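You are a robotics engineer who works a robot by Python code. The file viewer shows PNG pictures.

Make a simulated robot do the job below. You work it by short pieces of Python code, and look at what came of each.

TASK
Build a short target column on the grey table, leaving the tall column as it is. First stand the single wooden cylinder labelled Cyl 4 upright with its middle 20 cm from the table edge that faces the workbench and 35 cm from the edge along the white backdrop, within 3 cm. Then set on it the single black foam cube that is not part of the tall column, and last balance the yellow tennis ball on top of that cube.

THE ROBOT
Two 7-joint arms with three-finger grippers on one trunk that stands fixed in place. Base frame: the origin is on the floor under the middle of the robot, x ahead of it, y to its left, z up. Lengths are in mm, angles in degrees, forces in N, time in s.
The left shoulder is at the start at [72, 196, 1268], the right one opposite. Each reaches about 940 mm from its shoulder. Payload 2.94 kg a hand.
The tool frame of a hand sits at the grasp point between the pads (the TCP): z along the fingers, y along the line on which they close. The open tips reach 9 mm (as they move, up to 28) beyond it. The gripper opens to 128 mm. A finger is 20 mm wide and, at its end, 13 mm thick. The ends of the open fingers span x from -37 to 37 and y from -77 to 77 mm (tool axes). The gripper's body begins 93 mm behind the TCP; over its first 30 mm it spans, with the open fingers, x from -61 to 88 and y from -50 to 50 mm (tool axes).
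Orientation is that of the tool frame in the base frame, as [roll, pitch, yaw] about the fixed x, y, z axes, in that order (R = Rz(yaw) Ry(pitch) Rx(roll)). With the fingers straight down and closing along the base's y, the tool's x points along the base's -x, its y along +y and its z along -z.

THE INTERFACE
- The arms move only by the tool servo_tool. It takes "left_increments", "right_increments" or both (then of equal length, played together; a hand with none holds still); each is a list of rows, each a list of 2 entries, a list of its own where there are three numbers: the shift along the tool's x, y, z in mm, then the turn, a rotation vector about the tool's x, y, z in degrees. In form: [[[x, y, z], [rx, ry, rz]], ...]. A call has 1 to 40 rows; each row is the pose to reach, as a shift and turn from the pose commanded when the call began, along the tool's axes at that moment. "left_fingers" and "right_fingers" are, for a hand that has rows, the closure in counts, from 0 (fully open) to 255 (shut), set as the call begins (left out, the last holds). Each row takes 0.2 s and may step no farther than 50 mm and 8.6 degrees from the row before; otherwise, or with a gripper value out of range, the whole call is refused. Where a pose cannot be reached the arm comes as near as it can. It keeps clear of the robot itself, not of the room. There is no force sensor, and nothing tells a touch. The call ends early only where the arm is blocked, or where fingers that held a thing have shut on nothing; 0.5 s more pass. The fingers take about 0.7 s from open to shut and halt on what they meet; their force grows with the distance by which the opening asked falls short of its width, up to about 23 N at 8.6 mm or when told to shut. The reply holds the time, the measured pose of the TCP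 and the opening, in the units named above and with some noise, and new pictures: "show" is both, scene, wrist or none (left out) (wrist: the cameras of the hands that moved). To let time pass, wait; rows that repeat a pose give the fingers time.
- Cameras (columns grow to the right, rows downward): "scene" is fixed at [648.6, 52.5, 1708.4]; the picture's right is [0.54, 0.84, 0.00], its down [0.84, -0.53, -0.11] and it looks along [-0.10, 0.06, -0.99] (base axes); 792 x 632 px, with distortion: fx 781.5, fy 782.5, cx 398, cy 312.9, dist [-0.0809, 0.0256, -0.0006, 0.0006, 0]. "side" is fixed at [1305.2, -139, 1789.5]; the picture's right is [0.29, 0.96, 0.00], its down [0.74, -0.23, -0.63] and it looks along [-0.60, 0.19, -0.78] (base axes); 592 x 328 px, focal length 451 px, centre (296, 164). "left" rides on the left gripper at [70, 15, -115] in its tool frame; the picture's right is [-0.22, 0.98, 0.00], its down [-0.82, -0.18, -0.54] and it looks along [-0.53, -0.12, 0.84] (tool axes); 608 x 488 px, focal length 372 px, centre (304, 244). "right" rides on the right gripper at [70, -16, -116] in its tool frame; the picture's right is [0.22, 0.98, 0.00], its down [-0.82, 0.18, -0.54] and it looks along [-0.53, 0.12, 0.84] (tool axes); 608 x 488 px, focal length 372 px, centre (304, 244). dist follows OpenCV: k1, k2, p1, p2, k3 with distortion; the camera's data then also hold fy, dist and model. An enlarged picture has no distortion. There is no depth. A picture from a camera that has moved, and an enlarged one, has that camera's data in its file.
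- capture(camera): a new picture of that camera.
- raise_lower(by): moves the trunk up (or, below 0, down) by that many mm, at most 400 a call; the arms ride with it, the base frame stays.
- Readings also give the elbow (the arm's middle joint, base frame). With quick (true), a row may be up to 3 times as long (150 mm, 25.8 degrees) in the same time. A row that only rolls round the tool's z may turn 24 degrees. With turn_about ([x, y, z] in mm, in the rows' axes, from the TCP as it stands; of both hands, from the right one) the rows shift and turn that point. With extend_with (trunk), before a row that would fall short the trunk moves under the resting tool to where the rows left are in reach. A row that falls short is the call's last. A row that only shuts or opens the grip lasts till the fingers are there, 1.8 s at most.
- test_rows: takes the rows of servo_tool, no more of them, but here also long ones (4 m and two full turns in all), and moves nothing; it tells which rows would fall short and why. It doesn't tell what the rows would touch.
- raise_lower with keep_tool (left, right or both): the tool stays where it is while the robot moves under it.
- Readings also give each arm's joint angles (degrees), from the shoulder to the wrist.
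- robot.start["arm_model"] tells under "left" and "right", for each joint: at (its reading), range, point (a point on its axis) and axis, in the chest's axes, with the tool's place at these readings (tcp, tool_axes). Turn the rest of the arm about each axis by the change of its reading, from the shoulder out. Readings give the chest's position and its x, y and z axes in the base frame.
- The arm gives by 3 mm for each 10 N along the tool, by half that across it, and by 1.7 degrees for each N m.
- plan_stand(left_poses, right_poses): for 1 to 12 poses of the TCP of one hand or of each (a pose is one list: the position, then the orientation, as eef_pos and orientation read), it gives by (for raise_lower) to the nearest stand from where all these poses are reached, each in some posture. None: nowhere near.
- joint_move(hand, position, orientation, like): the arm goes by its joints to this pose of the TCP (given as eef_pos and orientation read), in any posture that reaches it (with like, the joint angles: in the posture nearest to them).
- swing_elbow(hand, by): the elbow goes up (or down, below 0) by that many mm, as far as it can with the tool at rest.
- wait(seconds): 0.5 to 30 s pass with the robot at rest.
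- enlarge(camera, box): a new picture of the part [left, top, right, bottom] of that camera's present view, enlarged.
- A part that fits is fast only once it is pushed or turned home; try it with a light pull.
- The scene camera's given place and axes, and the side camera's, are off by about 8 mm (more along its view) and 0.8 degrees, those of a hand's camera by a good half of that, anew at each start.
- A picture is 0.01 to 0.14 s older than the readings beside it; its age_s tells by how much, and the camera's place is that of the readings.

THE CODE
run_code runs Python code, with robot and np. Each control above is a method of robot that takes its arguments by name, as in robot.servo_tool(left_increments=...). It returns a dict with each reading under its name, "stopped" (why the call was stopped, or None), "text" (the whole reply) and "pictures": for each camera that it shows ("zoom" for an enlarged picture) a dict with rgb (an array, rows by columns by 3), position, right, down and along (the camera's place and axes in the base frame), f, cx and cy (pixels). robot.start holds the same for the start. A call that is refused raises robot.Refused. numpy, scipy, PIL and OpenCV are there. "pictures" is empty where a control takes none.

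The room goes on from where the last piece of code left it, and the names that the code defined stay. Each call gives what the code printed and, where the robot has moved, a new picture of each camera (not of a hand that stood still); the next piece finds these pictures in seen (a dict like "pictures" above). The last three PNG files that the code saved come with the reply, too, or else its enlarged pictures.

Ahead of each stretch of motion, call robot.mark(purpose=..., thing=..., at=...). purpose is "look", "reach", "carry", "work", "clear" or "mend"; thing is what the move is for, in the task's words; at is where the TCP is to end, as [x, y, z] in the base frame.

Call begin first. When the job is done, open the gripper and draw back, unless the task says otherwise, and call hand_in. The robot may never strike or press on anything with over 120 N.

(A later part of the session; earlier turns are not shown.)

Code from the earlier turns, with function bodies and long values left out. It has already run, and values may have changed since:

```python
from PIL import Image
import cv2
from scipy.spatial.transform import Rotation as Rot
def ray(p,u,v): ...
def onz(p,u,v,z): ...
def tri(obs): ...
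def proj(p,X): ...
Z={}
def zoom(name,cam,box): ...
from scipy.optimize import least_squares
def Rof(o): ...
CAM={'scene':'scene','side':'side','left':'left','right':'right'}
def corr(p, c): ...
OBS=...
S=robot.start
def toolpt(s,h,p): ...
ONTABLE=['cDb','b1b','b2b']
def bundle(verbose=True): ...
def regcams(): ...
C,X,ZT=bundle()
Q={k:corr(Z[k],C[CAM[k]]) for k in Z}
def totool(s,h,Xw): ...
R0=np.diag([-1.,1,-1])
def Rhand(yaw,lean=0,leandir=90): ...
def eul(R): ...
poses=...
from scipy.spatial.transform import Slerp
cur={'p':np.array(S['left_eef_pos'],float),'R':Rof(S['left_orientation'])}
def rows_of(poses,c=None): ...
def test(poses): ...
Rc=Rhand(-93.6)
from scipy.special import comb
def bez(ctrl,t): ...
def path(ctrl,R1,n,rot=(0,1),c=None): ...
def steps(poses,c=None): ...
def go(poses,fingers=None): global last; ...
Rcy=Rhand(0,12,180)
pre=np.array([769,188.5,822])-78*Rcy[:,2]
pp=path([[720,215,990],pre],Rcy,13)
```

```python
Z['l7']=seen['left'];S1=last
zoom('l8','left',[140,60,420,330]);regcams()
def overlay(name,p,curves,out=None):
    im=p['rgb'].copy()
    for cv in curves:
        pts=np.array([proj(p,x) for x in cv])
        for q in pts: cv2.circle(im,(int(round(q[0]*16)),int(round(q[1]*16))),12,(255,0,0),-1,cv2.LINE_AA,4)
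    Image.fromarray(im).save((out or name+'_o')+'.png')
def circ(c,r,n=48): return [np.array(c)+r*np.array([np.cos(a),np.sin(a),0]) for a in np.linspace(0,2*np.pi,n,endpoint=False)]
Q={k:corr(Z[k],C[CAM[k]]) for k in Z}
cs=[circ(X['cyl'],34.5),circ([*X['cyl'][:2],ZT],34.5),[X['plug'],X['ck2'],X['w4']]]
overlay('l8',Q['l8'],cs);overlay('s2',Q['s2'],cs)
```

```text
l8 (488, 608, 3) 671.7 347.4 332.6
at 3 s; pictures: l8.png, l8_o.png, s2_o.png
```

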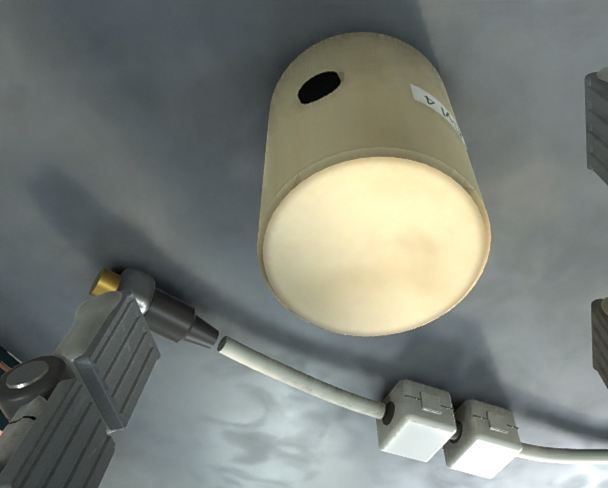

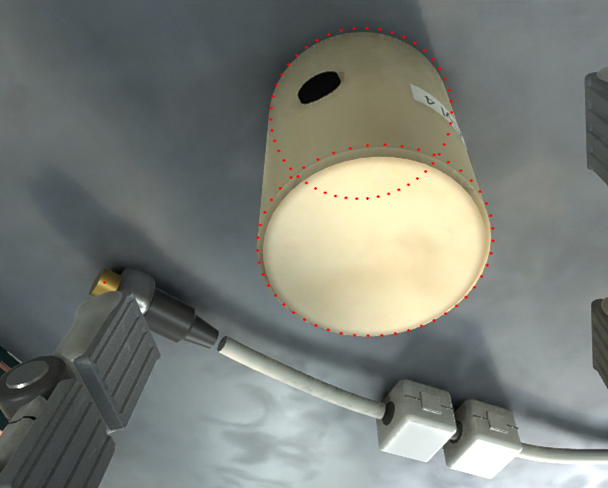

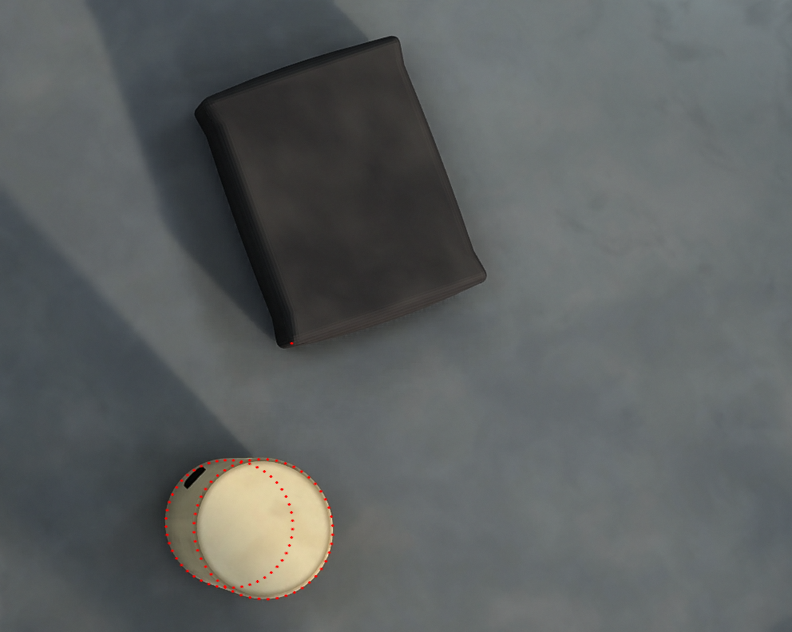

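```python
g1=np.array([770.5,188.5,824])
robot.mark(purpose='reach',thing='wooden cylinder labelled Cyl 4',at=g1.tolist())
go(path([g1],Rcy,6))
go([(g1,Rcy)],150)
```

```text
clock: 4.7
left_eef_pos: [770.9, 189.7, 824.6]
left_orientation: [179.9, 11.7, 179.7]
left_grip_width: 107.8
left_joint angles: [79.0, 30.7, -44.0, 38.7, 54.4, -70.4, 19.2]
left_elbow: [402.3, 270.0, 1124.3]
right_eef_pos: [466.0, -144.1, 1066.1]
right_orientation: [-180.0, 0.1, 179.9]
right_grip_width: 128.2
right_joint angles: [81.2, 67.0, -47.4, 122.5, -90.3, 100.7, -107.7]
right_elbow: [335.0, -448.9, 1242.3]
left joints allow a turn about the tool's z of: [190.0, -160.0]
trunk travel left (down, up): [-477.0, 70.0]
chest position: [32.7, 0.9, 1272.6]
chest axes: [[0.9348, 0.0, -0.3551], [0.0, 1.0, 0.0], [0.3551, 0.0, 0.9348]]
stopped None err [0.4 1.2 0.6] [ 0.1  0.3 -0.3]
clock: 5.8
left_eef_pos: [771.4, 188.1, 824.0]
left_orientation: [-179.8, 12.0, 179.8]
left_grip_width: 66.7
left_joint angles: [78.6, 31.0, -43.8, 39.7, 54.4, -70.3, 19.5]
left_elbow: [399.5, 269.0, 1123.8]
right_eef_pos: [466.0, -144.3, 1065.9]
right_orientation: [-180.0, 0.0, 179.9]
right_grip_width: 128.2
right_joint angles: [81.2, 67.0, -47.4, 122.4, -90.3, 100.7, -107.7]
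right_elbow: [336.8, -451.5, 1240.0]
left joints allow a turn about the tool's z of: [190.0, -160.0]
trunk travel left (down, up): [-477.0, 70.0]
chest position: [32.7, 0.9, 1272.6]
chest axes: [[0.9348, 0.0, -0.3551], [0.0, 1.0, 0.0], [0.3551, 0.0, 0.9348]]
stopped None err [ 0.9 -0.4  0. ] [-0.2  0.  -0.2]
at 6 s; pictures: scene, left, side
```

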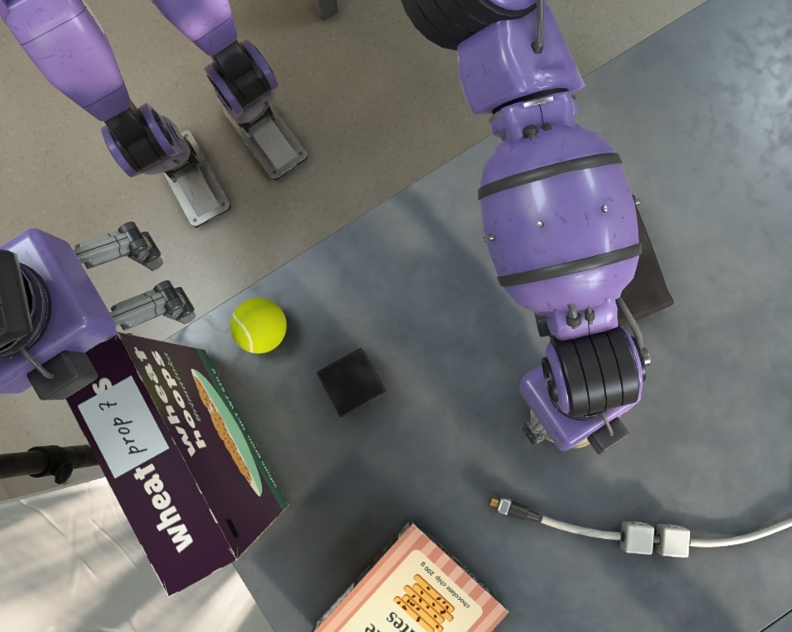

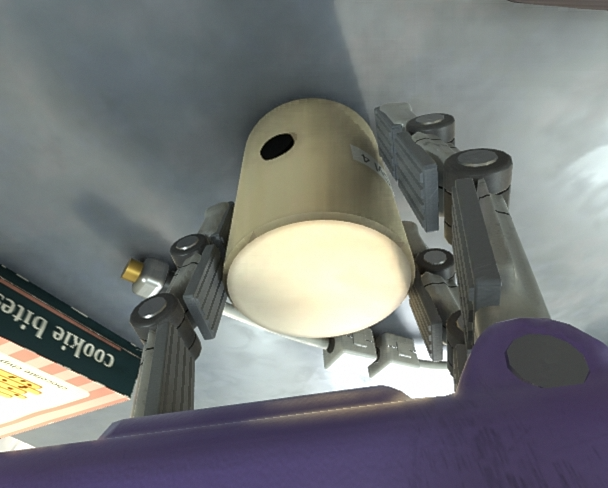

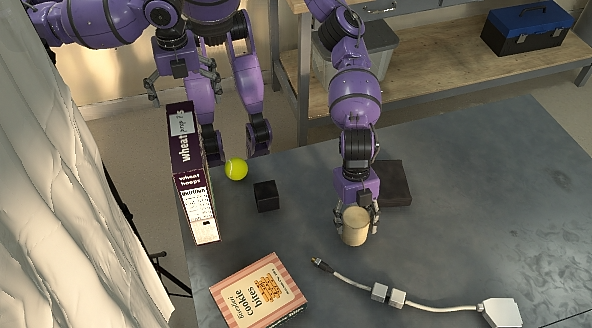

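```python
Z['l9']=seen['left'];S2=last;regcams()
overlay('l9',corr(Z['l9'],C['left']),cs)
cyl_t=[[totool(S2,'left',x) for x in c] for c in cs[:2]]
T=np.array([637.8,114.5])
Rz=Rot.from_euler('z',-45,degrees=True).as_matrix()
Rcy2=Rz@Rcy
off=Rz@(g1-np.array([771.3,190,824]))
p1=np.array([*T,824])+off
pp=path([g1+[0,0,55],p1+[0,0,55],p1+[0,0,7]],Rcy2,13,rot=(0.1,0.9));print(p1,steps(pp),test(pp))
robot.mark(purpose='carry',thing='wooden cylinder labelled Cyl 4',at=p1.tolist())
go(pp)
p=robot.capture(camera='left')['pictures']['left']
overlay('l10',corr(p,C['left']),[[toolpt(last,'left',x) for x in c] for c in cyl_t])
```

```text
[636.2 114.  824. ] (np.float64(21.629282625359203), np.float64(6.470382197314516)) every row is in reach
clock: 8.7
left_eef_pos: [636.6, 112.8, 836.5]
left_orientation: [179.6, 12.0, 135.0]
left_grip_width: 64.8
left_joint angles: [66.4, 44.0, -48.8, 82.7, 60.7, -76.1, -0.1]
left_elbow: [345.1, 366.0, 1097.5]
right_eef_pos: [466.4, -145.6, 1067.2]
right_orientation: [-180.0, 0.1, 179.9]
right_grip_width: 128.2
right_joint angles: [81.1, 67.0, -47.4, 122.4, -90.3, 100.7, -107.7]
right_elbow: [336.8, -451.5, 1240.0]
left joints allow a turn about the tool's z of: [180.0, -230.0]
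trunk travel left (down, up): [-477.0, 70.0]
chest position: [31.3, -1.1, 1273.7]
chest axes: [[0.9352, 0.0, -0.3541], [0.0, 1.0, 0.0001], [0.3541, -0.0001, 0.9352]]
stopped None err [ 0.4 -1.2  5.5] [ 0.3 -0.3  0.1]
at 9 s; pictures: scene, left, side, l9_o.png, l10_o.png
```

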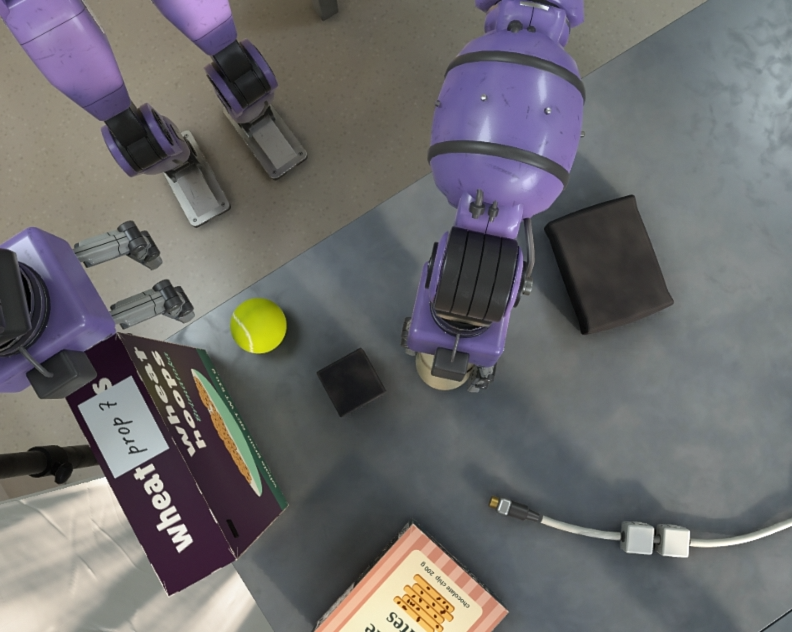

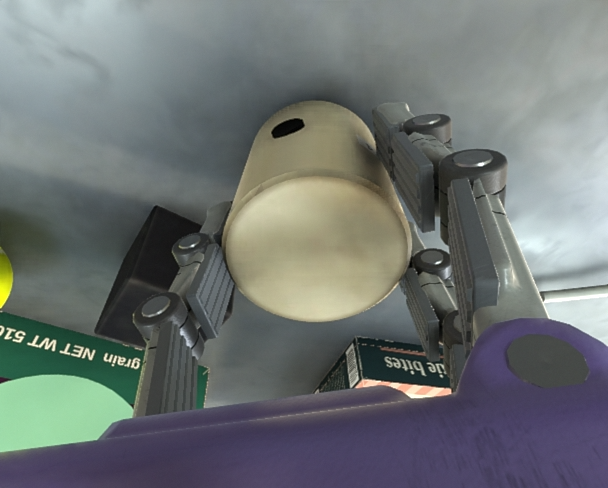

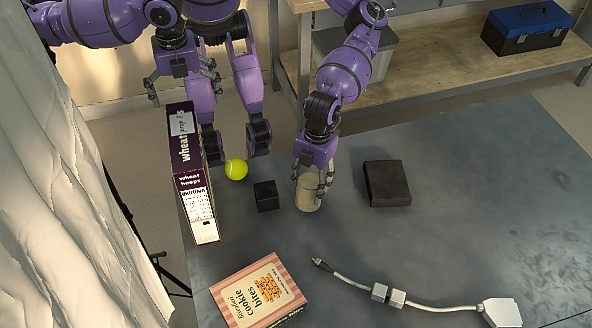

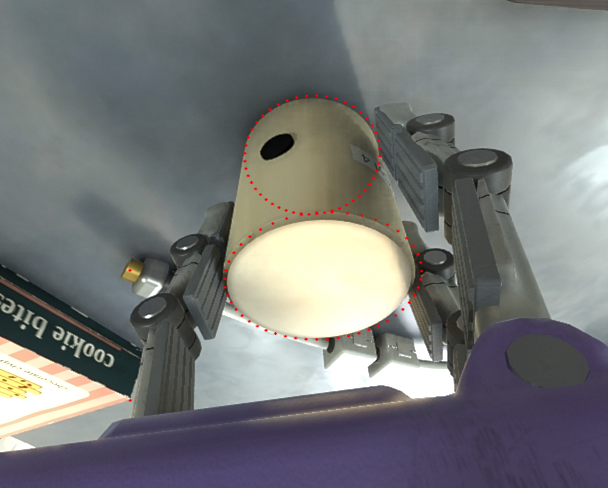

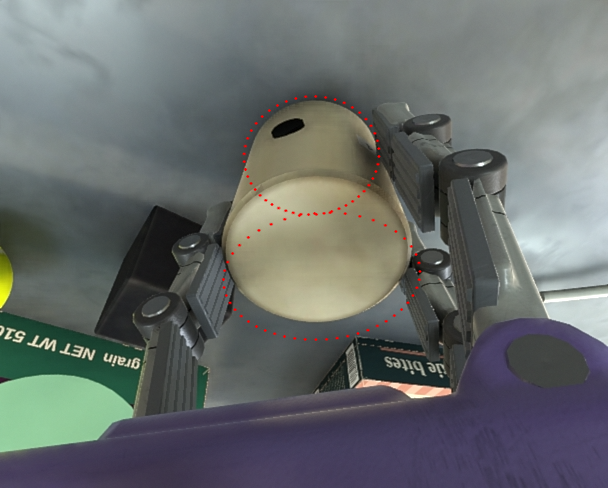

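```python
S3=last
zoom('l11','left',[190,80,450,340]);zoom('d11','side',[260,140,360,225]);zoom('s11','scene',[380,300,520,410]);regcams()
r=robot.capture(camera='left');print(r['text']);print(r['pictures']['left']['position'],Z['l11']['position'],seen['left']['position'],toolpt(S3,'left',[70,15,-115]))
```

```text
l11 (488, 608, 3) 697.5 274.0 307.8
d11 (328, 592, 3) 1738.7 242.0 92.6
s11 (632, 792, 3) 4407.5 101.8 77.9
taken
[581.7 189.2 933.6] [581.7 189.2 933.6] [581.7 189.2 933.6] [581.3 188.2 934.5]
at 9 s; pictures: l11.png, d11.png, s11.png
```

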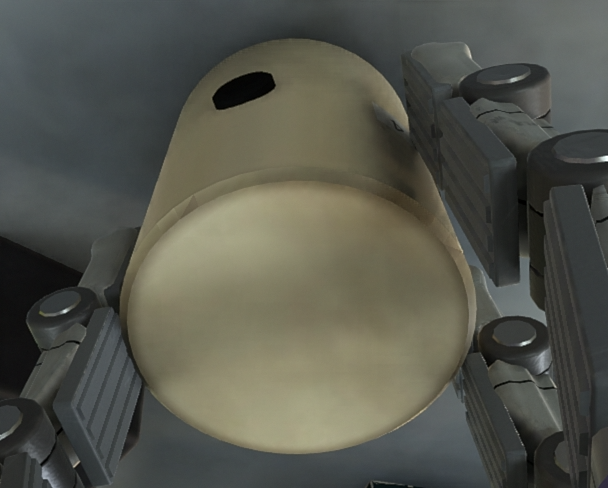

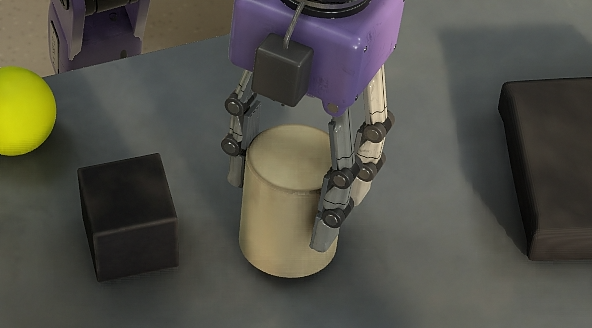

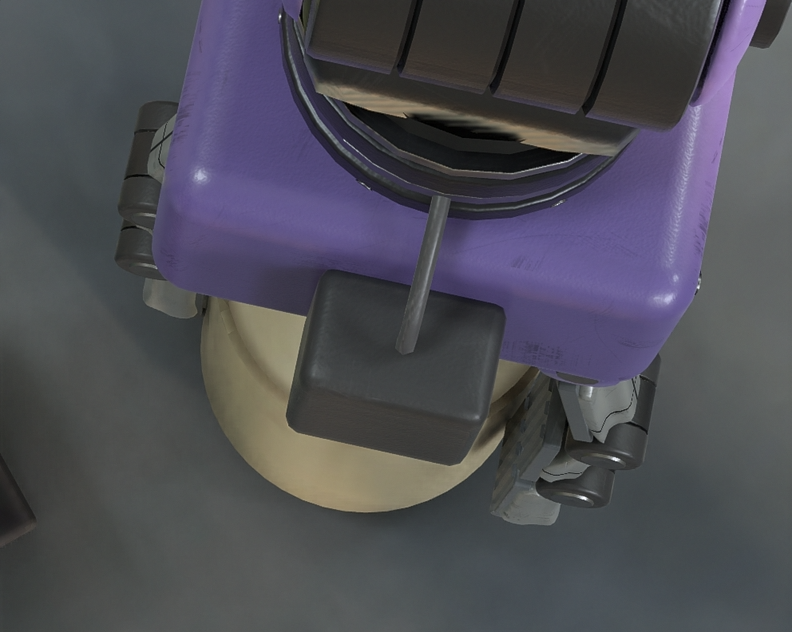

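```python
def cylpts(c,rv,r,H,ch,n=90):
    a=np.linspace(0,2*np.pi,n,endpoint=False);u=np.stack([np.cos(a),np.sin(a),0*a],1);Rm=Rot.from_rotvec(np.radians([rv[0],rv[1],0])).as_matrix()
    return [np.array(c)+(u*rr+[0,0,z])@Rm.T for rr,z in [(r-ch,H/2),(r,H/2-ch),(r,-H/2+ch),(r-ch,-H/2)]]
def projn(p,Xs):
    d=Xs-p['position'];z=d@p['along'];return np.stack([p['cx']+p['f']*(d@p['right'])/z,p['cy']+p.get('fy',p['f'])*(d@p['down'])/z],1)
from scipy.spatial import ConvexHull
def hulld(pts,q):
    e=ConvexHull(pts).equations;return (np.array(q,float)@e[:,:2].T+e[:,2]).max(1)
def cylres(rings,data):
    r=[]
    for k,(sil,inner) in data.items():
        p=corr(Z[k],C[CAM[k]]);sc=np.linalg.norm(rings[0].mean(0)-p['position'])/p['f']*(1 if CAM[k]=='left' else .4)
        if sil: r+=list(hulld(projn(p,np.vstack(rings)),sil)*sc)
        if inner: r+=list(hulld(projn(p,rings[0]),inner)*sc)
    return np.array(r)
D0={'l8':([(362,32),(310,47),(410,46),(277,85),(440,78),(265,160),(462,140),(372,336),(300,315),(450,307),(258,250),(491,235)],[(375,157),(310,177),(440,172)]),
 'l9':([(313,98),(242,160),(397,205),(325,338),(225,285),(414,268)],[(320,220)]),
 'l2':([(215,286),(258,325),(188,435),(135,395),(238,408)],[(185,368)]),
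 's2':([(165,522),(333,528),(264,599),(255,458)],[(197,528)]),
 'd2':([(238,290),(201,255),(246,180),(285,213)],[(246,240)])}
s=least_squares(lambda x:cylres(cylpts(x[:3],[0,0],*x[3:]),D0),[772,190,806,34.5,82,2]);print(s.x,np.abs(s.fun).max(),'bottom',s.x[2]-s.x[4]/2);dims=s.x[3:]
D1={'l11':([(300,454),(200,428),(400,425),(150,385),(455,372),(121,310),(475,300),(160,180),(140,235),(437,185),(295,38),(240,52),(350,51),(195,90),(390,85)],[(300,181),(220,197),(380,200)]),
'd11':([(287,277),(250,260),(320,268),(239,232),(243,190),(292,124),(262,133)],[]),
's11':([(368,512),(270,478),(450,490),(225,425),(201,345)],[])}
s1=least_squares(lambda x:cylres(cylpts(x[:3],x[3:],*dims),D1),[638,114,812,0,0]);print(s1.x,s1.fun)
rings=cylpts(s1.x[:3],s1.x[3:],*dims);al=np.vstack(rings);print('lowest',al[al[:,2].argmin()])
print('tool axis',-cur['R'][:,2]*100,'cyl axis',Rot.from_rotvec(np.radians([*s1.x[3:],0])).apply([0,0,100]))
print('centre in tool',totool(S3,'left',s1.x[:3]))
```

```text
[772.8 189.4 805.3  34.2  85.5   1.7] 1.2519096994322374 bottom 762.5396935933686
[639.3 113.  809.1  -6.3  -7. ] [ 0.1 -0.4 -0.1 -0.7 -0.2 -0.   0.1 -0.3  0.1  0.7  0.2 -0.2  0.4 -0.3
  0.4  0.   0.1 -0.5 -0.3 -0.1 -1.1  1.   1.1  0.5  0.7  0.4  0.4  0.2
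  0.4  0.7]
lowest [619.9 128.9 761.7]
tool axis [-14.7  14.7  97.8] cyl axis [-12.1  10.9  98.7]
centre in tool [ 4.   1.8 27.1]
at 9 s; pictures: none, as the robot has not moved
```

```python
cp=al[al[:,2].argmin()]
Rfix=Rot.from_rotvec(np.radians([*s1.x[3:],0])).inv().as_matrix()
pf=cp+Rfix@(np.array(S3['left_eef_pos'])-cp)+[-1.5,1.5,0.3];Rf=Rfix@Rof(S3['left_orientation'])
print(pf,eul(Rf))
robot.mark(purpose='carry',thing='wooden cylinder labelled Cyl 4',at=pf.tolist())
go(path([pf],Rf,5))
S4=last
zoom('l12','left',[190,80,450,340]);zoom('d12','side',[260,140,360,225]);regcams()
cpred=toolpt(S4,'left',totool(S3,'left',s1.x[:3]));print(cpred)
rg=cylpts([cpred[0],cpred[1],805.3],[0,0],*dims,n=48)
for k in ['l12','d12']: overlay(k,corr(Z[k],C[CAM[k]]),[rg[0],rg[2]])
```

```text
[644.  106.3 832. ] [-179.90345631176413, 2.6155749122256715, 135.0633728524559]
clock: 9.9
left_eef_pos: [643.4, 106.9, 832.5]
left_orientation: [-179.5, 2.6, 135.0]
left_grip_width: 64.8
left_joint angles: [72.6, 38.5, -51.9, 72.4, 62.5, -83.9, -2.2]
left_elbow: [375.6, 322.4, 1104.1]
right_eef_pos: [466.2, -144.8, 1065.7]
right_orientation: [-180.0, 0.1, 179.9]
right_grip_width: 128.2
right_joint angles: [81.2, 67.0, -47.4, 122.5, -90.3, 100.8, -107.7]
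right_elbow: [335.5, -449.6, 1243.0]
left joints allow a turn about the tool's z of: [170.0, -230.0]
trunk travel left (down, up): [-477.0, 70.0]
chest position: [32.3, -0.5, 1273.0]
chest axes: [[0.9347, 0.0001, -0.3554], [-0.0001, 1.0, 0.0001], [0.3554, 0.0, 0.9347]]
stopped None err [-0.6  0.6  0.5] [-0.3  0.3 -0.1]
l12 (488, 608, 3) 697.5 274.0 307.8
d12 (328, 592, 3) 1738.7 242.0 92.6
[642.6 110.  805.2]
at 10 s; pictures: scene, left, side, d12.png, l12_o.png, d12_o.png
```

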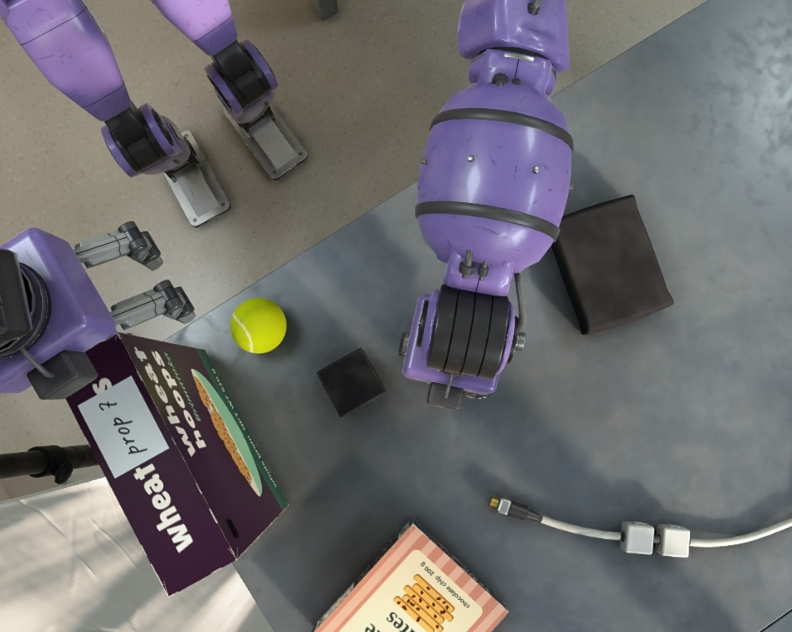

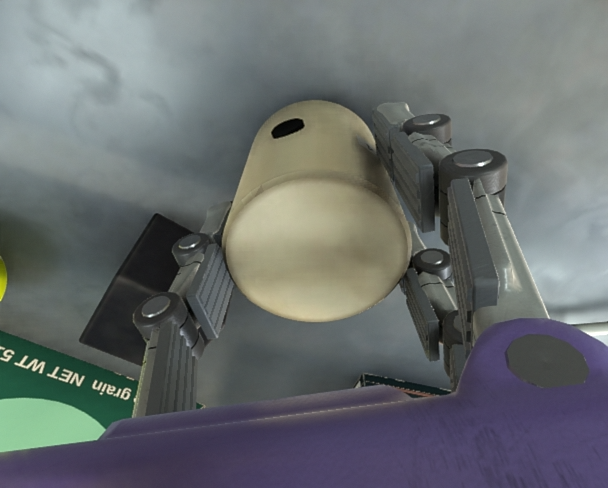

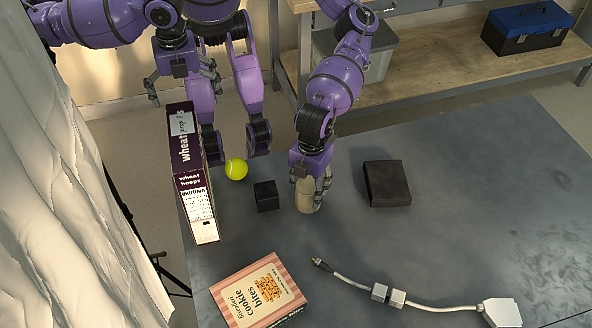

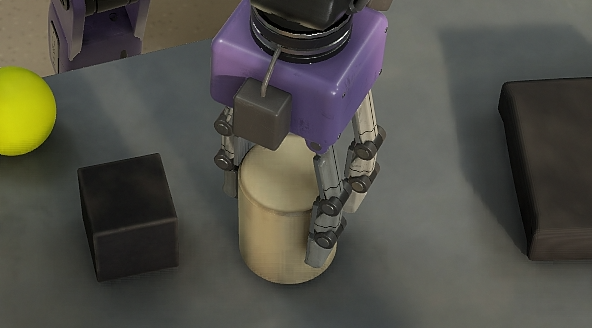

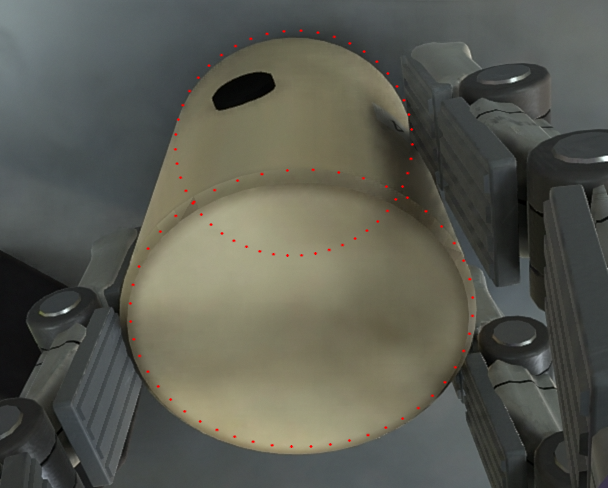

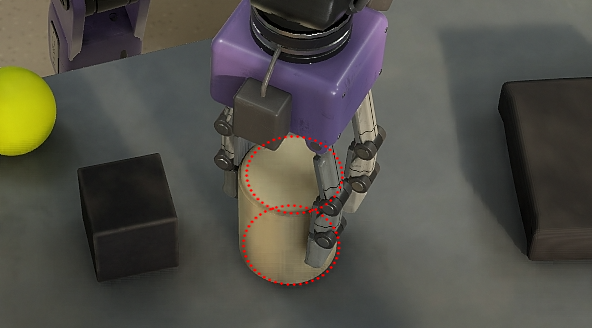

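```python
Rc=Rhand(-93.6)
p0=cur['p'].copy();pre2=np.array([606,1,875.])
pp=path([p0+[-1,1,55],p0+[-2,2,95],p0+[-2,2,85],pre2+[0,0,55],pre2],Rc,14,rot=(0.3,1))
print(steps(pp),test(pp));print([np.round(p).tolist() for p,_ in pp])
robot.mark(purpose='clear',thing='wooden cylinder labelled Cyl 4',at=p0.tolist())
go([(p0,cur['R'])],70)
robot.mark(purpose='reach',thing='black foam cube',at=[606,1,803])
if steps(pp)[1]<8.5: go(pp)
S5=last
```

```text
(np.float64(21.386392011497833), np.float64(7.38266281808667)) every row is in reach
[[644.0, 106.0, 835.0], [644.0, 107.0, 843.0], [643.0, 107.0, 856.0], [643.0, 107.0, 872.0], [642.0, 105.0, 891.0], [639.0, 97.0, 908.0], [632.0, 78.0, 916.0], [625.0, 58.0, 916.0], [619.0, 39.0, 912.0], [613.0, 22.0, 906.0], [609.0, 10.0, 896.0], [607.0, 3.0, 886.0], [606.0, 1.0, 878.0], [606.0, 1.0, 875.0]]
clock: 10.7
left_eef_pos: [643.9, 106.2, 831.1]
left_orientation: [179.9, 2.7, 134.9]
left_grip_width: 92.4
left_joint angles: [72.6, 38.4, -52.1, 72.6, 62.0, -83.8, -1.8]
left_elbow: [376.1, 325.4, 1105.7]
right_eef_pos: [466.2, -144.8, 1065.7]
right_orientation: [-180.0, 0.1, 179.9]
right_grip_width: 128.2
right_joint angles: [81.2, 67.0, -47.4, 122.5, -90.3, 100.8, -107.7]
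right_elbow: [335.5, -449.6, 1243.0]
left joints allow a turn about the tool's z of: [170.0, -230.0]
trunk travel left (down, up): [-477.0, 70.0]
chest position: [32.3, -0.4, 1273.0]
chest axes: [[0.9347, 0.0, -0.3554], [0.0, 1.0, 0.0], [0.3554, 0.0, 0.9347]]
stopped None err [-0.1 -0.1 -0.9] [ 0.1 -0.2 -0.2]
clock: 13.8
left_eef_pos: [607.6, 1.5, 875.7]
left_orientation: [-179.8, 0.0, 86.2]
left_grip_width: 92.4
left_joint angles: [81.0, 32.1, -59.7, 77.1, 66.0, -89.3, -36.1]
left_elbow: [405.5, 269.5, 1129.9]
right_eef_pos: [466.3, -144.7, 1065.5]
right_orientation: [-180.0, 0.0, 179.9]
right_grip_width: 128.2
right_joint angles: [81.1, 66.9, -47.4, 122.4, -90.4, 100.7, -107.7]
right_elbow: [333.8, -448.2, 1240.6]
left joints allow a turn about the tool's z of: [140.0, -260.0]
trunk travel left (down, up): [-477.0, 70.0]
chest position: [32.2, -0.4, 1273.5]
chest axes: [[0.9351, 0.0, -0.3543], [0.0, 1.0, 0.0], [0.3543, 0.0, 0.9351]]
stopped None err [1.6 0.5 0.7] [ 0.   0.2 -0.2]
at 14 s; pictures: scene, left, side
```

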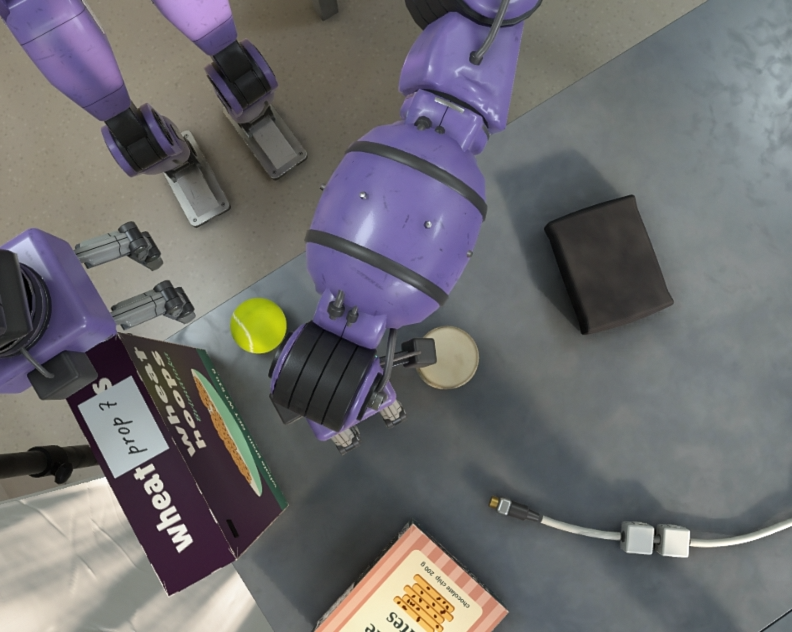

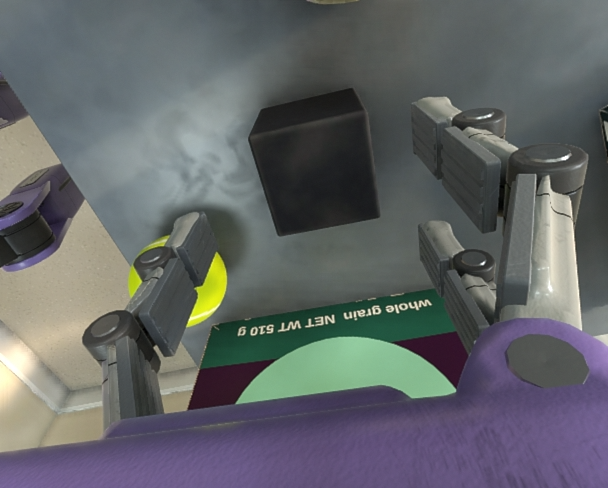

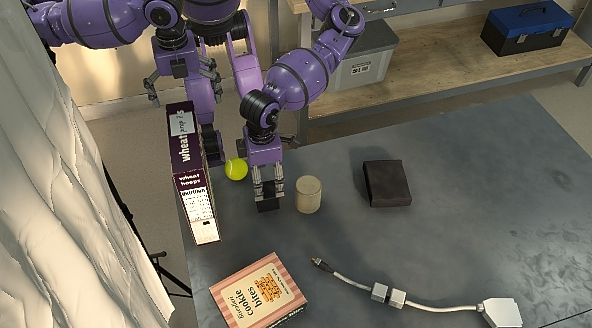

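```python
Z['l13']=seen['left']
zoom('l14','left',[110,70,440,340]);zoom('s14','scene',[380,300,520,410]);zoom('d14','side',[210,130,350,225]);regcams()
Q={k:corr(Z[k],C[CAM[k]]) for k in Z}
for n in ['cA','cB','cC','cD','ball','b1b']: print(n,proj(Q['l14'],X[n]))
```

```text
l14 (488, 608, 3) 671.7 356.4 314.5
s14 (632, 792, 3) 4407.5 101.8 77.9
d14 (328, 592, 3) 1555.7 351.2 117.4
cA [301.4 304.7]
cB [246.5 128.9]
cC [453.3  78.5]
cD [482.7 272.6]
ball [122.2 387.8]
b1b [185.1 464. ]
at 14 s; pictures: l14.png, s14.png, d14.png
```

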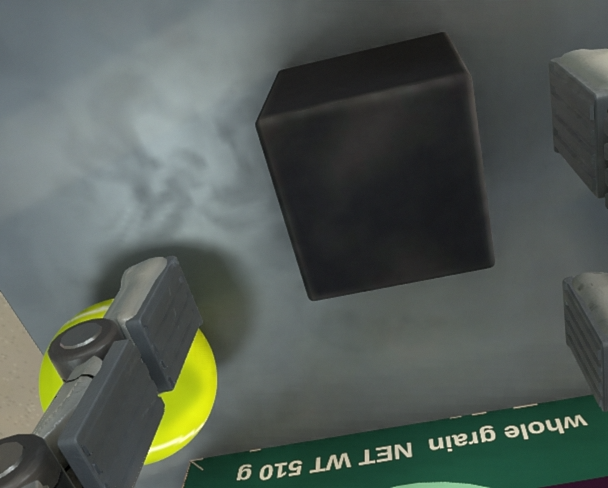

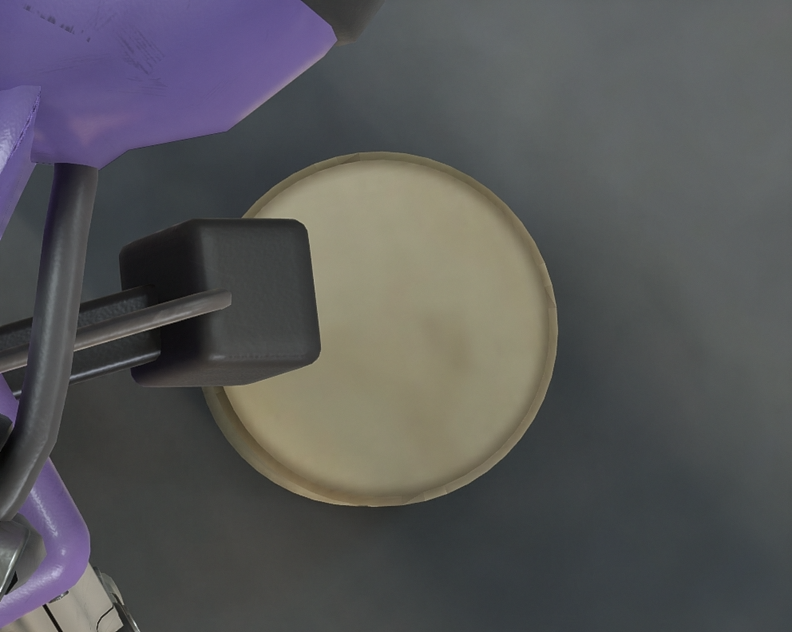

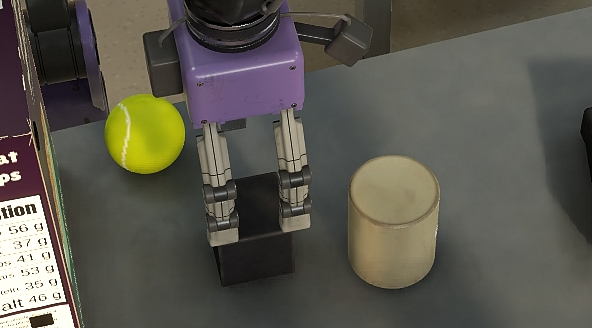

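```python
OBS['cA'].append(('l14',311,299));OBS['cB'].append(('l14',258,123));OBS['cC'].append(('l14',468,73));OBS['cD'].append(('l14',493,266))
OBS['b1b'].append(('l14',191,460))
OBS['cBb']=[('l14',280,71),('r3',356,40)];OBS['cCb']=[('l14',444,32),('d1',440,269)];ONTABLE+=['cBb','cCb']
OBS['plug']+=[('l8',105,283),('l9',131,270)]
OBS['ck2']+=[('l9',131,400)]
C,X,ZT=bundle()
Q={k:corr(Z[k],C[CAM[k]]) for k in Z}
s=least_squares(lambda x:cylres(cylpts(x[:3],[0,0],*x[3:]),D0),[772,190,806,34.5,82,2]);print(s.x,np.abs(s.fun).max(),'bottom',s.x[2]-s.x[4]/2);dims=s.x[3:]
D2={'s14':([(380,152),(557,330),(378,506),(505,205),(503,453),(250,456),(205,392),(260,200)],[]),'d14':([(396,155),(391,289),(348,245),(349,195),(440,195),(436,250)],[(395,223)])}
s2=least_squares(lambda x:cylres(cylpts([x[0],x[1],s.x[2]],[0,0],*dims),D2),[640,110]);print('cyl now',s2.x,s2.fun)
cube=np.mean([X[n] for n in ['cA','cB','cC','cD']],0);print('cube',cube)
e=(X['cD']-X['cA']+X['cC']-X['cB']);f=(X['cB']-X['cA']+X['cC']-X['cD']);print(np.degrees(np.arctan2(e[1],e[0])),np.degrees(np.arctan2(-f[0],f[1])),np.linalg.norm(e)/2,np.linalg.norm(f)/2)
for k,u,v in [('s1',45,293),('s1',510,0),('scene',616,58),('r1',114,38),('r1',96,225),('scene',234,563),('d1',79,327)]: print(k,onz(Q[k],u,v,ZT))
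```

```text
cost 42.265902317808305 215 table 764.5415097174194
scene [-12.35, -2.64, -5.68, -1.17, 0.06, 0.24]
side [-0.38, -3.09, -4.91, 0.25, 0.43, 0.08]
left [-3.72, 1.2, -13.88, -0.03, -0.36, -0.26]
right [-0.76, 0.73, 2.34, -0.35, 0.04, -0.38]
cA [578.6 -25.8 822.9] [[0.4, 0.4], [0.1, 0.1], [0.2, -0.1], [-0.1, 0.2]]
cB [582.4  31.1 823.3] [[-0.0, 1.3], [-0.3, 0.6], [0.6, -0.5], [-0.1, -0.0]]
cC [639.   28.4 823.1] [[-0.4, 2.0], [1.2, 0.2], [0.1, 0.3], [-0.6, -0.1]]
cD [635.5 -29.8 822.8] [[0.2, 0.3], [-0.1, 2.3], [1.0, -0.1], [-0.0, 0.4]]
cDb [635.9 -29.1 764.8] [[1.8, -0.1], [-0.4, -0.3]]
ball [492.1 -56.6 798.5] [[0.8, -1.0], [-1.3, 0.1], [0.8, -1.7]]
ck1 [781.7 -27.3 805.7] [[0.4, 0.2], [-0.6, -0.2], [0.1, -0.3]]
ck2 [925.5  10.9 805.4] [[-0.4, -0.2], [-0.1, 0.7], [0.4, 0.3], [0.0, 0.1]]
plug [816.7  64.7 775.3] [[-0.8, -0.9], [-0.6, 0.4], [0.3, 0.5], [0.5, -0.2], [-0.1, 0.7]]
w1 [576.5 299.5 799.1] [[2.4, 2.2], [-0.8, -2.5], [-0.7, -0.3]]
w2 [602.6 405.  798.3] [[-0.4, -0.3], [0.1, 0.4], [0.2, -0.4]]
w3 [734.9 372.3 798.4] [[-0.3, -0.5], [0.1, 0.6], [0.2, 0.5]]
w4 [708.4 265.2 798.5] [[1.3, -0.2], [-1.1, -0.4], [-0.6, 0.7]]
cyl [773.8 189.7 848.5] [[-1.0, -0.5], [1.2, 0.9], [-0.6, 0.5]]
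b1 [ 476.  -132.4 1063.8] [[-0.3, 0.3], [0.1, 0.0], [0.1, -0.2]]
b2 [ 688.6 -144.5 1063.5] [[0.1, 0.6], [0.2, -1.9]]
b3 [ 683.3 -208.3 1064.2] [[0.3, -0.3], [-0.9, 0.4]]
b4 [ 471.4 -194.7 1064.6] [[-0.1, -0.1], [0.9, 1.2]]
b1b [ 477.6 -130.4  764.7] [[-0.0, 0.3], [-0.3, 0.0], [-0.3, -0.3]]
b2b [ 690.7 -145.   764.6] [[0.3, -0.1], [-0.4, 0.0]]
cBb [581.9  31.2 764.1] [[-0.2, 0.2], [0.1, 0.5]]
cCb [638.6  28.  764.5] [[-0.0, 0.1], [0.5, 0.1]]
s4 [ -5.2 -17. ]
s4 [ -5.1 -18.4]
d4 [-0.3 -1.1]
d4 [ 1.3 -1.5]
d5 [-1.9 -1.2]
d5 [-1.  -0.7]
d5 [ 0.1 -1.3]
scene [-4.4 -4.3]
l5 [7.4 1.1]
l5 [ 5.8 -0.4]
l5 [ 5.  -1.3]
l5 [ 4.6 -6.3]
l2 [11.5 -4.1]
l2 [12.3 -5. ]
r5 [-2.  -0.3]
r5 [-2.6  0.6]
r5 [-2.  -0.6]
r5 [-0.7 -3.2]
r6 [ 1.3 10. ]
r6 [1.8 5.2]
[774.4 188.3 805.8  34.5  84.9   1.8] 1.6896135776047365 bottom 763.3559099831252
cyl now [643.3 107.3] [-0.1 -0.   0.3 -0.1 -0.  -0.1  0.1  0.   0.1  0.2  0.2 -0.   0.1  0.3
 -0.6]
cube [608.9   1.  823. ]
-3.4117750021649673 -3.6045766594079733 56.90186460394211 57.65953607590554
s1 [ 440.  -167.9  764.5]
s1 [439.6  62.6 764.5]
scene [441.1 501.9 764.5]
r1 [ 440.5 -235.2  764.5]
r1 [ 548.5 -236.1  764.5]
scene [ 713.2 -236.6  764.5]
d1 [ 609.1 -238.   764.5]
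at 14 s; pictures: none, as the robot has not moved
```

```python
g2=np.array([608.2,0.8,801])
robot.mark(purpose='reach',thing='black foam cube',at=g2.tolist())
go(path([g2],Rc,6))
go([(g2,Rc)],149)
S6=last
zoom('l15','left',[160,70,470,360]);zoom('d15','side',[210,130,350,225]);regcams()
cubepts=[X[n] for n in ['cA','cB','cC','cD','cBb','cCb','cDb']]
overlay('l15',corr(Z['l15'],C['left']),[cubepts])
```

```text
clock: 15.5
left_eef_pos: [609.9, 0.4, 801.0]
left_orientation: [-179.8, 0.1, 86.4]
left_grip_width: 92.4
left_joint angles: [77.8, 28.2, -63.3, 68.7, 63.2, -81.6, -39.4]
left_elbow: [392.7, 255.4, 1104.6]
right_eef_pos: [466.3, -144.7, 1065.6]
right_orientation: [-180.0, 0.1, 179.9]
right_grip_width: 128.2
right_joint angles: [81.2, 67.0, -47.4, 122.4, -90.3, 100.7, -107.7]
right_elbow: [333.8, -448.2, 1240.6]
left joints allow a turn about the tool's z of: [130.0, -260.0]
trunk travel left (down, up): [-477.0, 70.0]
chest position: [32.3, -0.3, 1273.3]
chest axes: [[0.935, 0.0, -0.3547], [0.0, 1.0, -0.0001], [0.3547, 0.0001, 0.935]]
stopped None err [ 1.7 -0.4  0. ] [-0.1  0.2 -0. ]
clock: 17.0
left_eef_pos: [608.4, 0.8, 800.8]
left_orientation: [-179.8, 0.0, 86.3]
left_grip_width: 59.8
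left_joint angles: [77.9, 28.2, -63.3, 68.7, 63.2, -81.7, -39.5]
left_elbow: [393.9, 252.0, 1104.3]
right_eef_pos: [466.3, -144.8, 1065.5]
right_orientation: [-180.0, 0.0, 179.9]
right_grip_width: 128.2
right_joint angles: [81.1, 67.0, -47.4, 122.4, -90.3, 100.7, -107.7]
right_elbow: [333.8, -448.2, 1240.6]
left joints allow a turn about the tool's z of: [130.0, -260.0]
trunk travel left (down, up): [-477.0, 70.0]
chest position: [32.3, -0.4, 1273.3]
chest axes: [[0.9349, 0.0, -0.3548], [0.0, 1.0, 0.0], [0.3548, 0.0, 0.9349]]
stopped None err [ 0.2  0.  -0.2] [ 0.   0.2 -0.1]
l15 (488, 608, 3) 625.4 285.5 292.8
d15 (328, 592, 3) 1555.7 351.2 117.4
at 17 s; pictures: scene, left, side, l15.png, d15.png, l15_o.png
```

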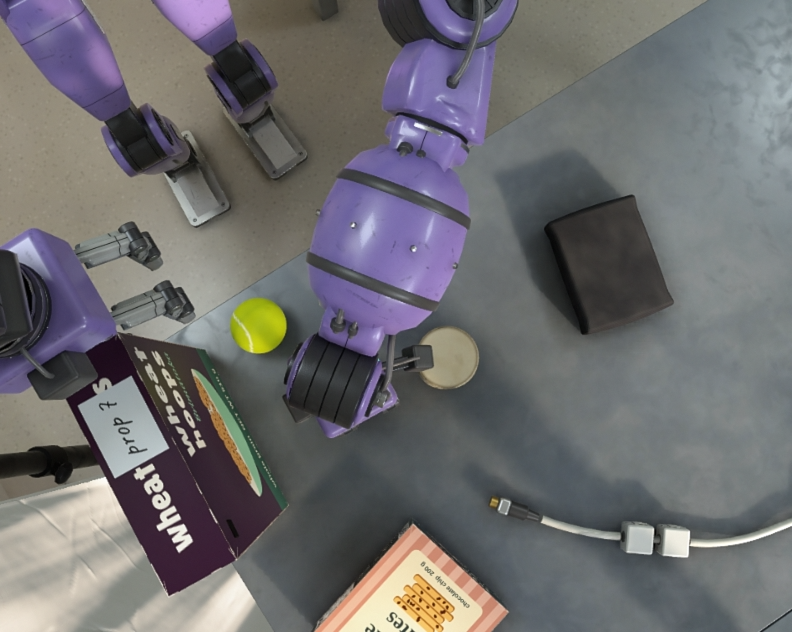

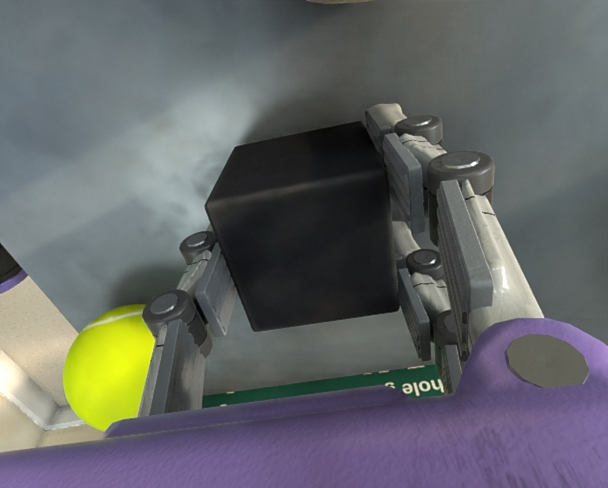

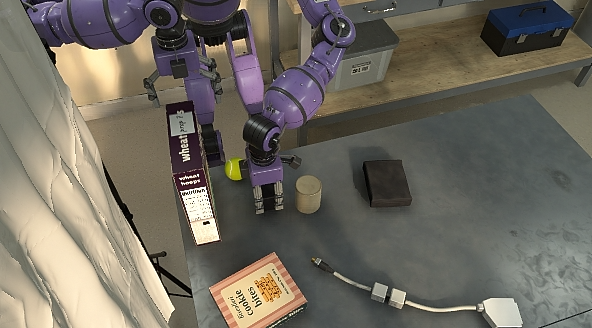

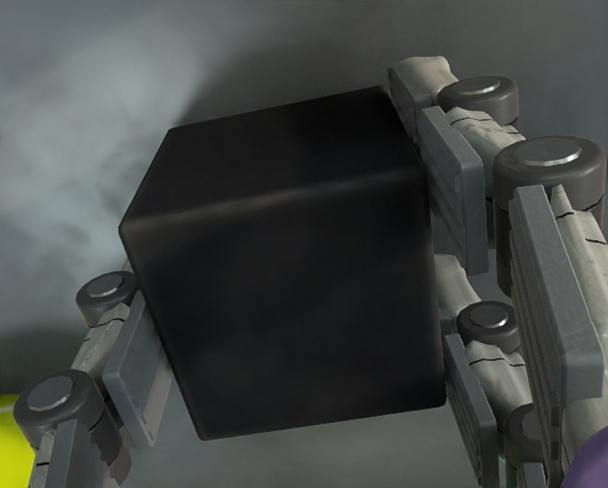

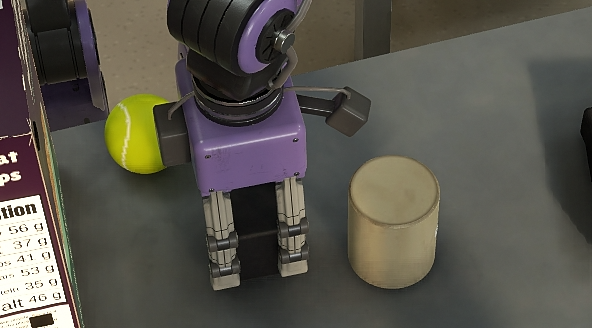

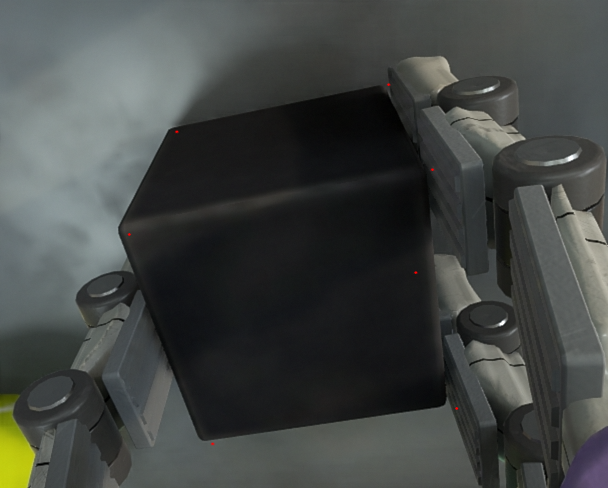

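```python
p2=np.array([642.5,107.3,801+85.])
pp=path([g2+[0,0,80],g2+[0,0,135],g2+[3,10,130],p2+[0,0,48],p2+[0,0,9]],Rc,13)
print(steps(pp),test(pp));print([np.round(p).tolist() for p,_ in pp])
robot.mark(purpose='carry',thing='black foam cube',at=p2.tolist())
go(pp);S7=last
zoom('l16','left',[160,70,470,360]);zoom('d16','side',[255,130,365,220]);zoom('r16','right',[400,180,608,380]);regcams()
```

```text
(np.float64(25.67534459178168), np.float64(1.0129527913211083e-14)) every row is in reach
[[608.0, 1.0, 805.0], [608.0, 1.0, 816.0], [608.0, 1.0, 832.0], [608.0, 1.0, 853.0], [609.0, 3.0, 876.0], [610.0, 8.0, 901.0], [616.0, 24.0, 920.0], [623.0, 48.0, 926.0], [631.0, 71.0, 923.0], [637.0, 89.0, 917.0], [641.0, 102.0, 908.0], [642.0, 107.0, 899.0], [642.0, 107.0, 895.0]]
clock: 19.9
left_eef_pos: [643.1, 108.6, 894.2]
left_orientation: [-179.7, 0.0, 86.3]
left_grip_width: 59.8
left_joint angles: [80.1, 42.6, -57.1, 76.1, 70.3, -88.6, -46.8]
left_elbow: [390.8, 332.0, 1150.9]
right_eef_pos: [466.4, -144.8, 1065.5]
right_orientation: [-180.0, 0.0, 179.9]
right_grip_width: 128.2
right_joint angles: [81.3, 67.0, -47.3, 122.5, -90.3, 100.8, -107.7]
right_elbow: [338.7, -449.9, 1240.8]
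left joints allow a turn about the tool's z of: [120.0, -250.0]
trunk travel left (down, up): [-477.0, 70.0]
chest position: [32.7, -0.4, 1272.7]
chest axes: [[0.9344, 0.0, -0.3561], [0.0, 1.0, 0.0], [0.3561, 0.0, 0.9344]]
stopped None err [ 0.6  1.3 -0.8] [ 0.   0.3 -0.1]
l16 (488, 608, 3) 625.4 285.5 292.8
d16 (328, 592, 3) 1642.1 245.0 123.9
r16 (488, 608, 3) 906.8 -133.8 156.2
at 20 s; pictures: scene, left, side, l16.png, d16.png, r16.png
```

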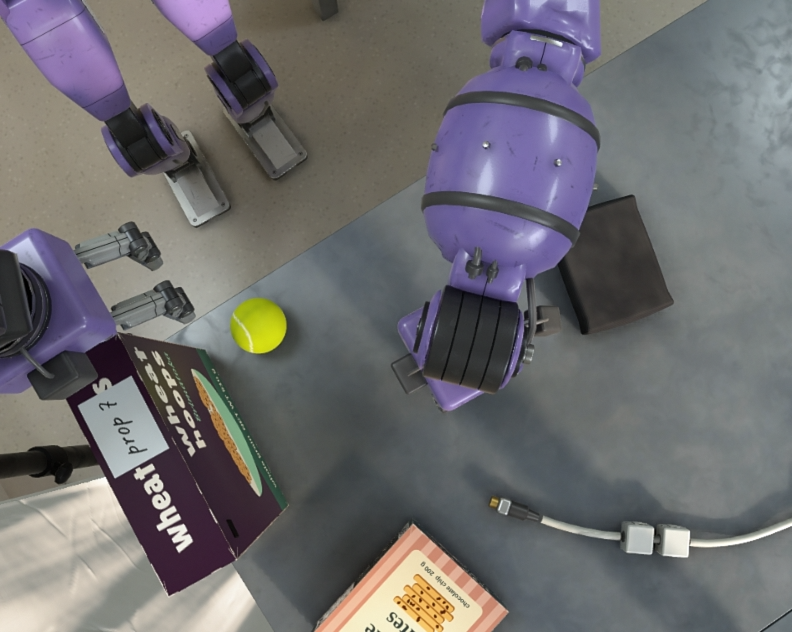

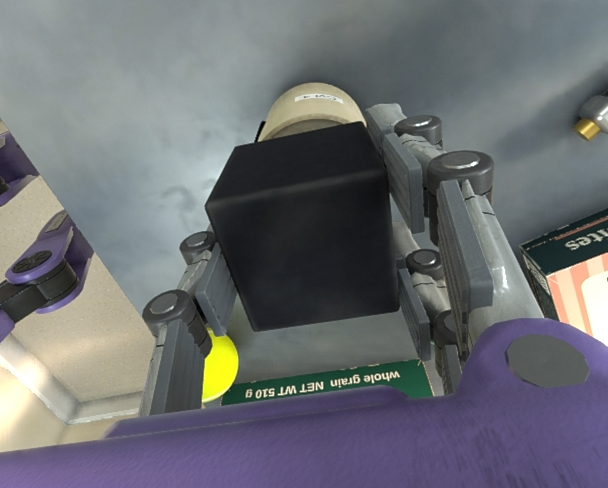

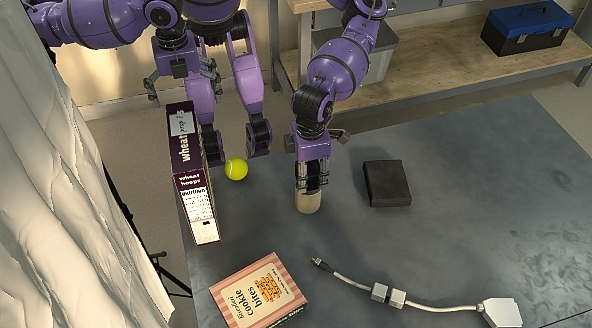

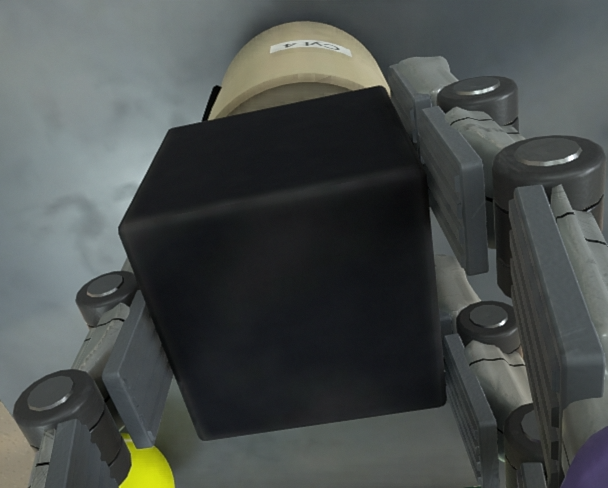

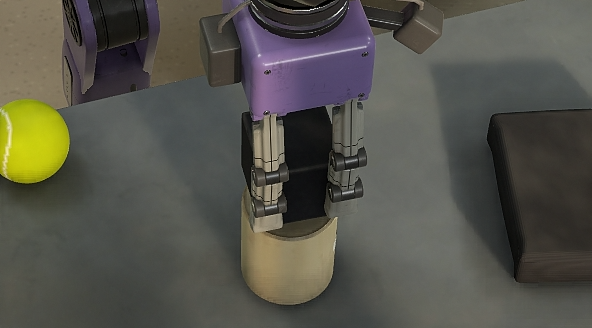

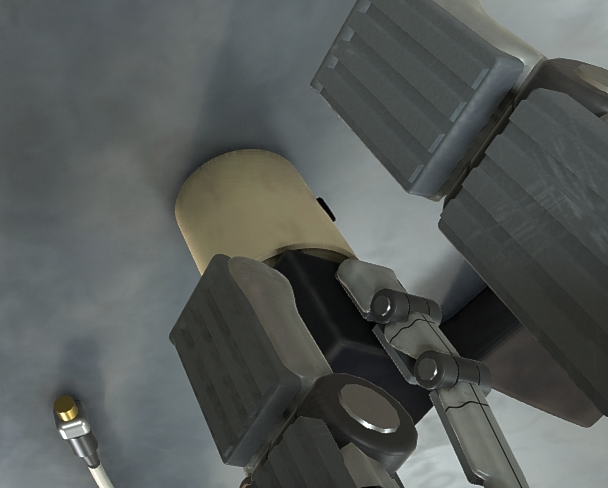

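```python
Q={k:corr(Z[k],C[CAM[k]]) for k in Z}
rg=cylpts([*s2.x,s.x[2]],[0,0],*dims,n=48)
obs={'cA':(203,438),'cB':(121,229),'cC':(424,167),'cD':(444,404),'cBb':(170,129),'cCb':(384,86)}
sc=least_squares(lambda d:np.concatenate([proj(Q['l16'],X[n]+d)-uv for n,uv in obs.items()]),[34,107,93]);print('shift',sc.x,'cube top',cube+sc.x,sc.fun)
sc0=least_squares(lambda d:np.concatenate([proj(Q['l15'],X[n]+d)-uv for n,uv in obs.items()]),[0,0,0]);print('shift at grasp',sc0.x)
for k in ['l16','d16','r16']: overlay(k,Q[k],[rg[0],rg[2],[x+sc.x for x in cubepts]])
```

```text
shift [ 32.1 108.6  92.5] cube top [641.  109.5 915.6] [ 2.2  1.2  0.3  1.1 -3.1 -0.6  3.2  0.2  1.   0.8 -2.9 -2.7]
shift at grasp [-1.7  0.5 -1.3]
at 20 s; pictures: l16_o.png, d16_o.png, r16_o.png
```

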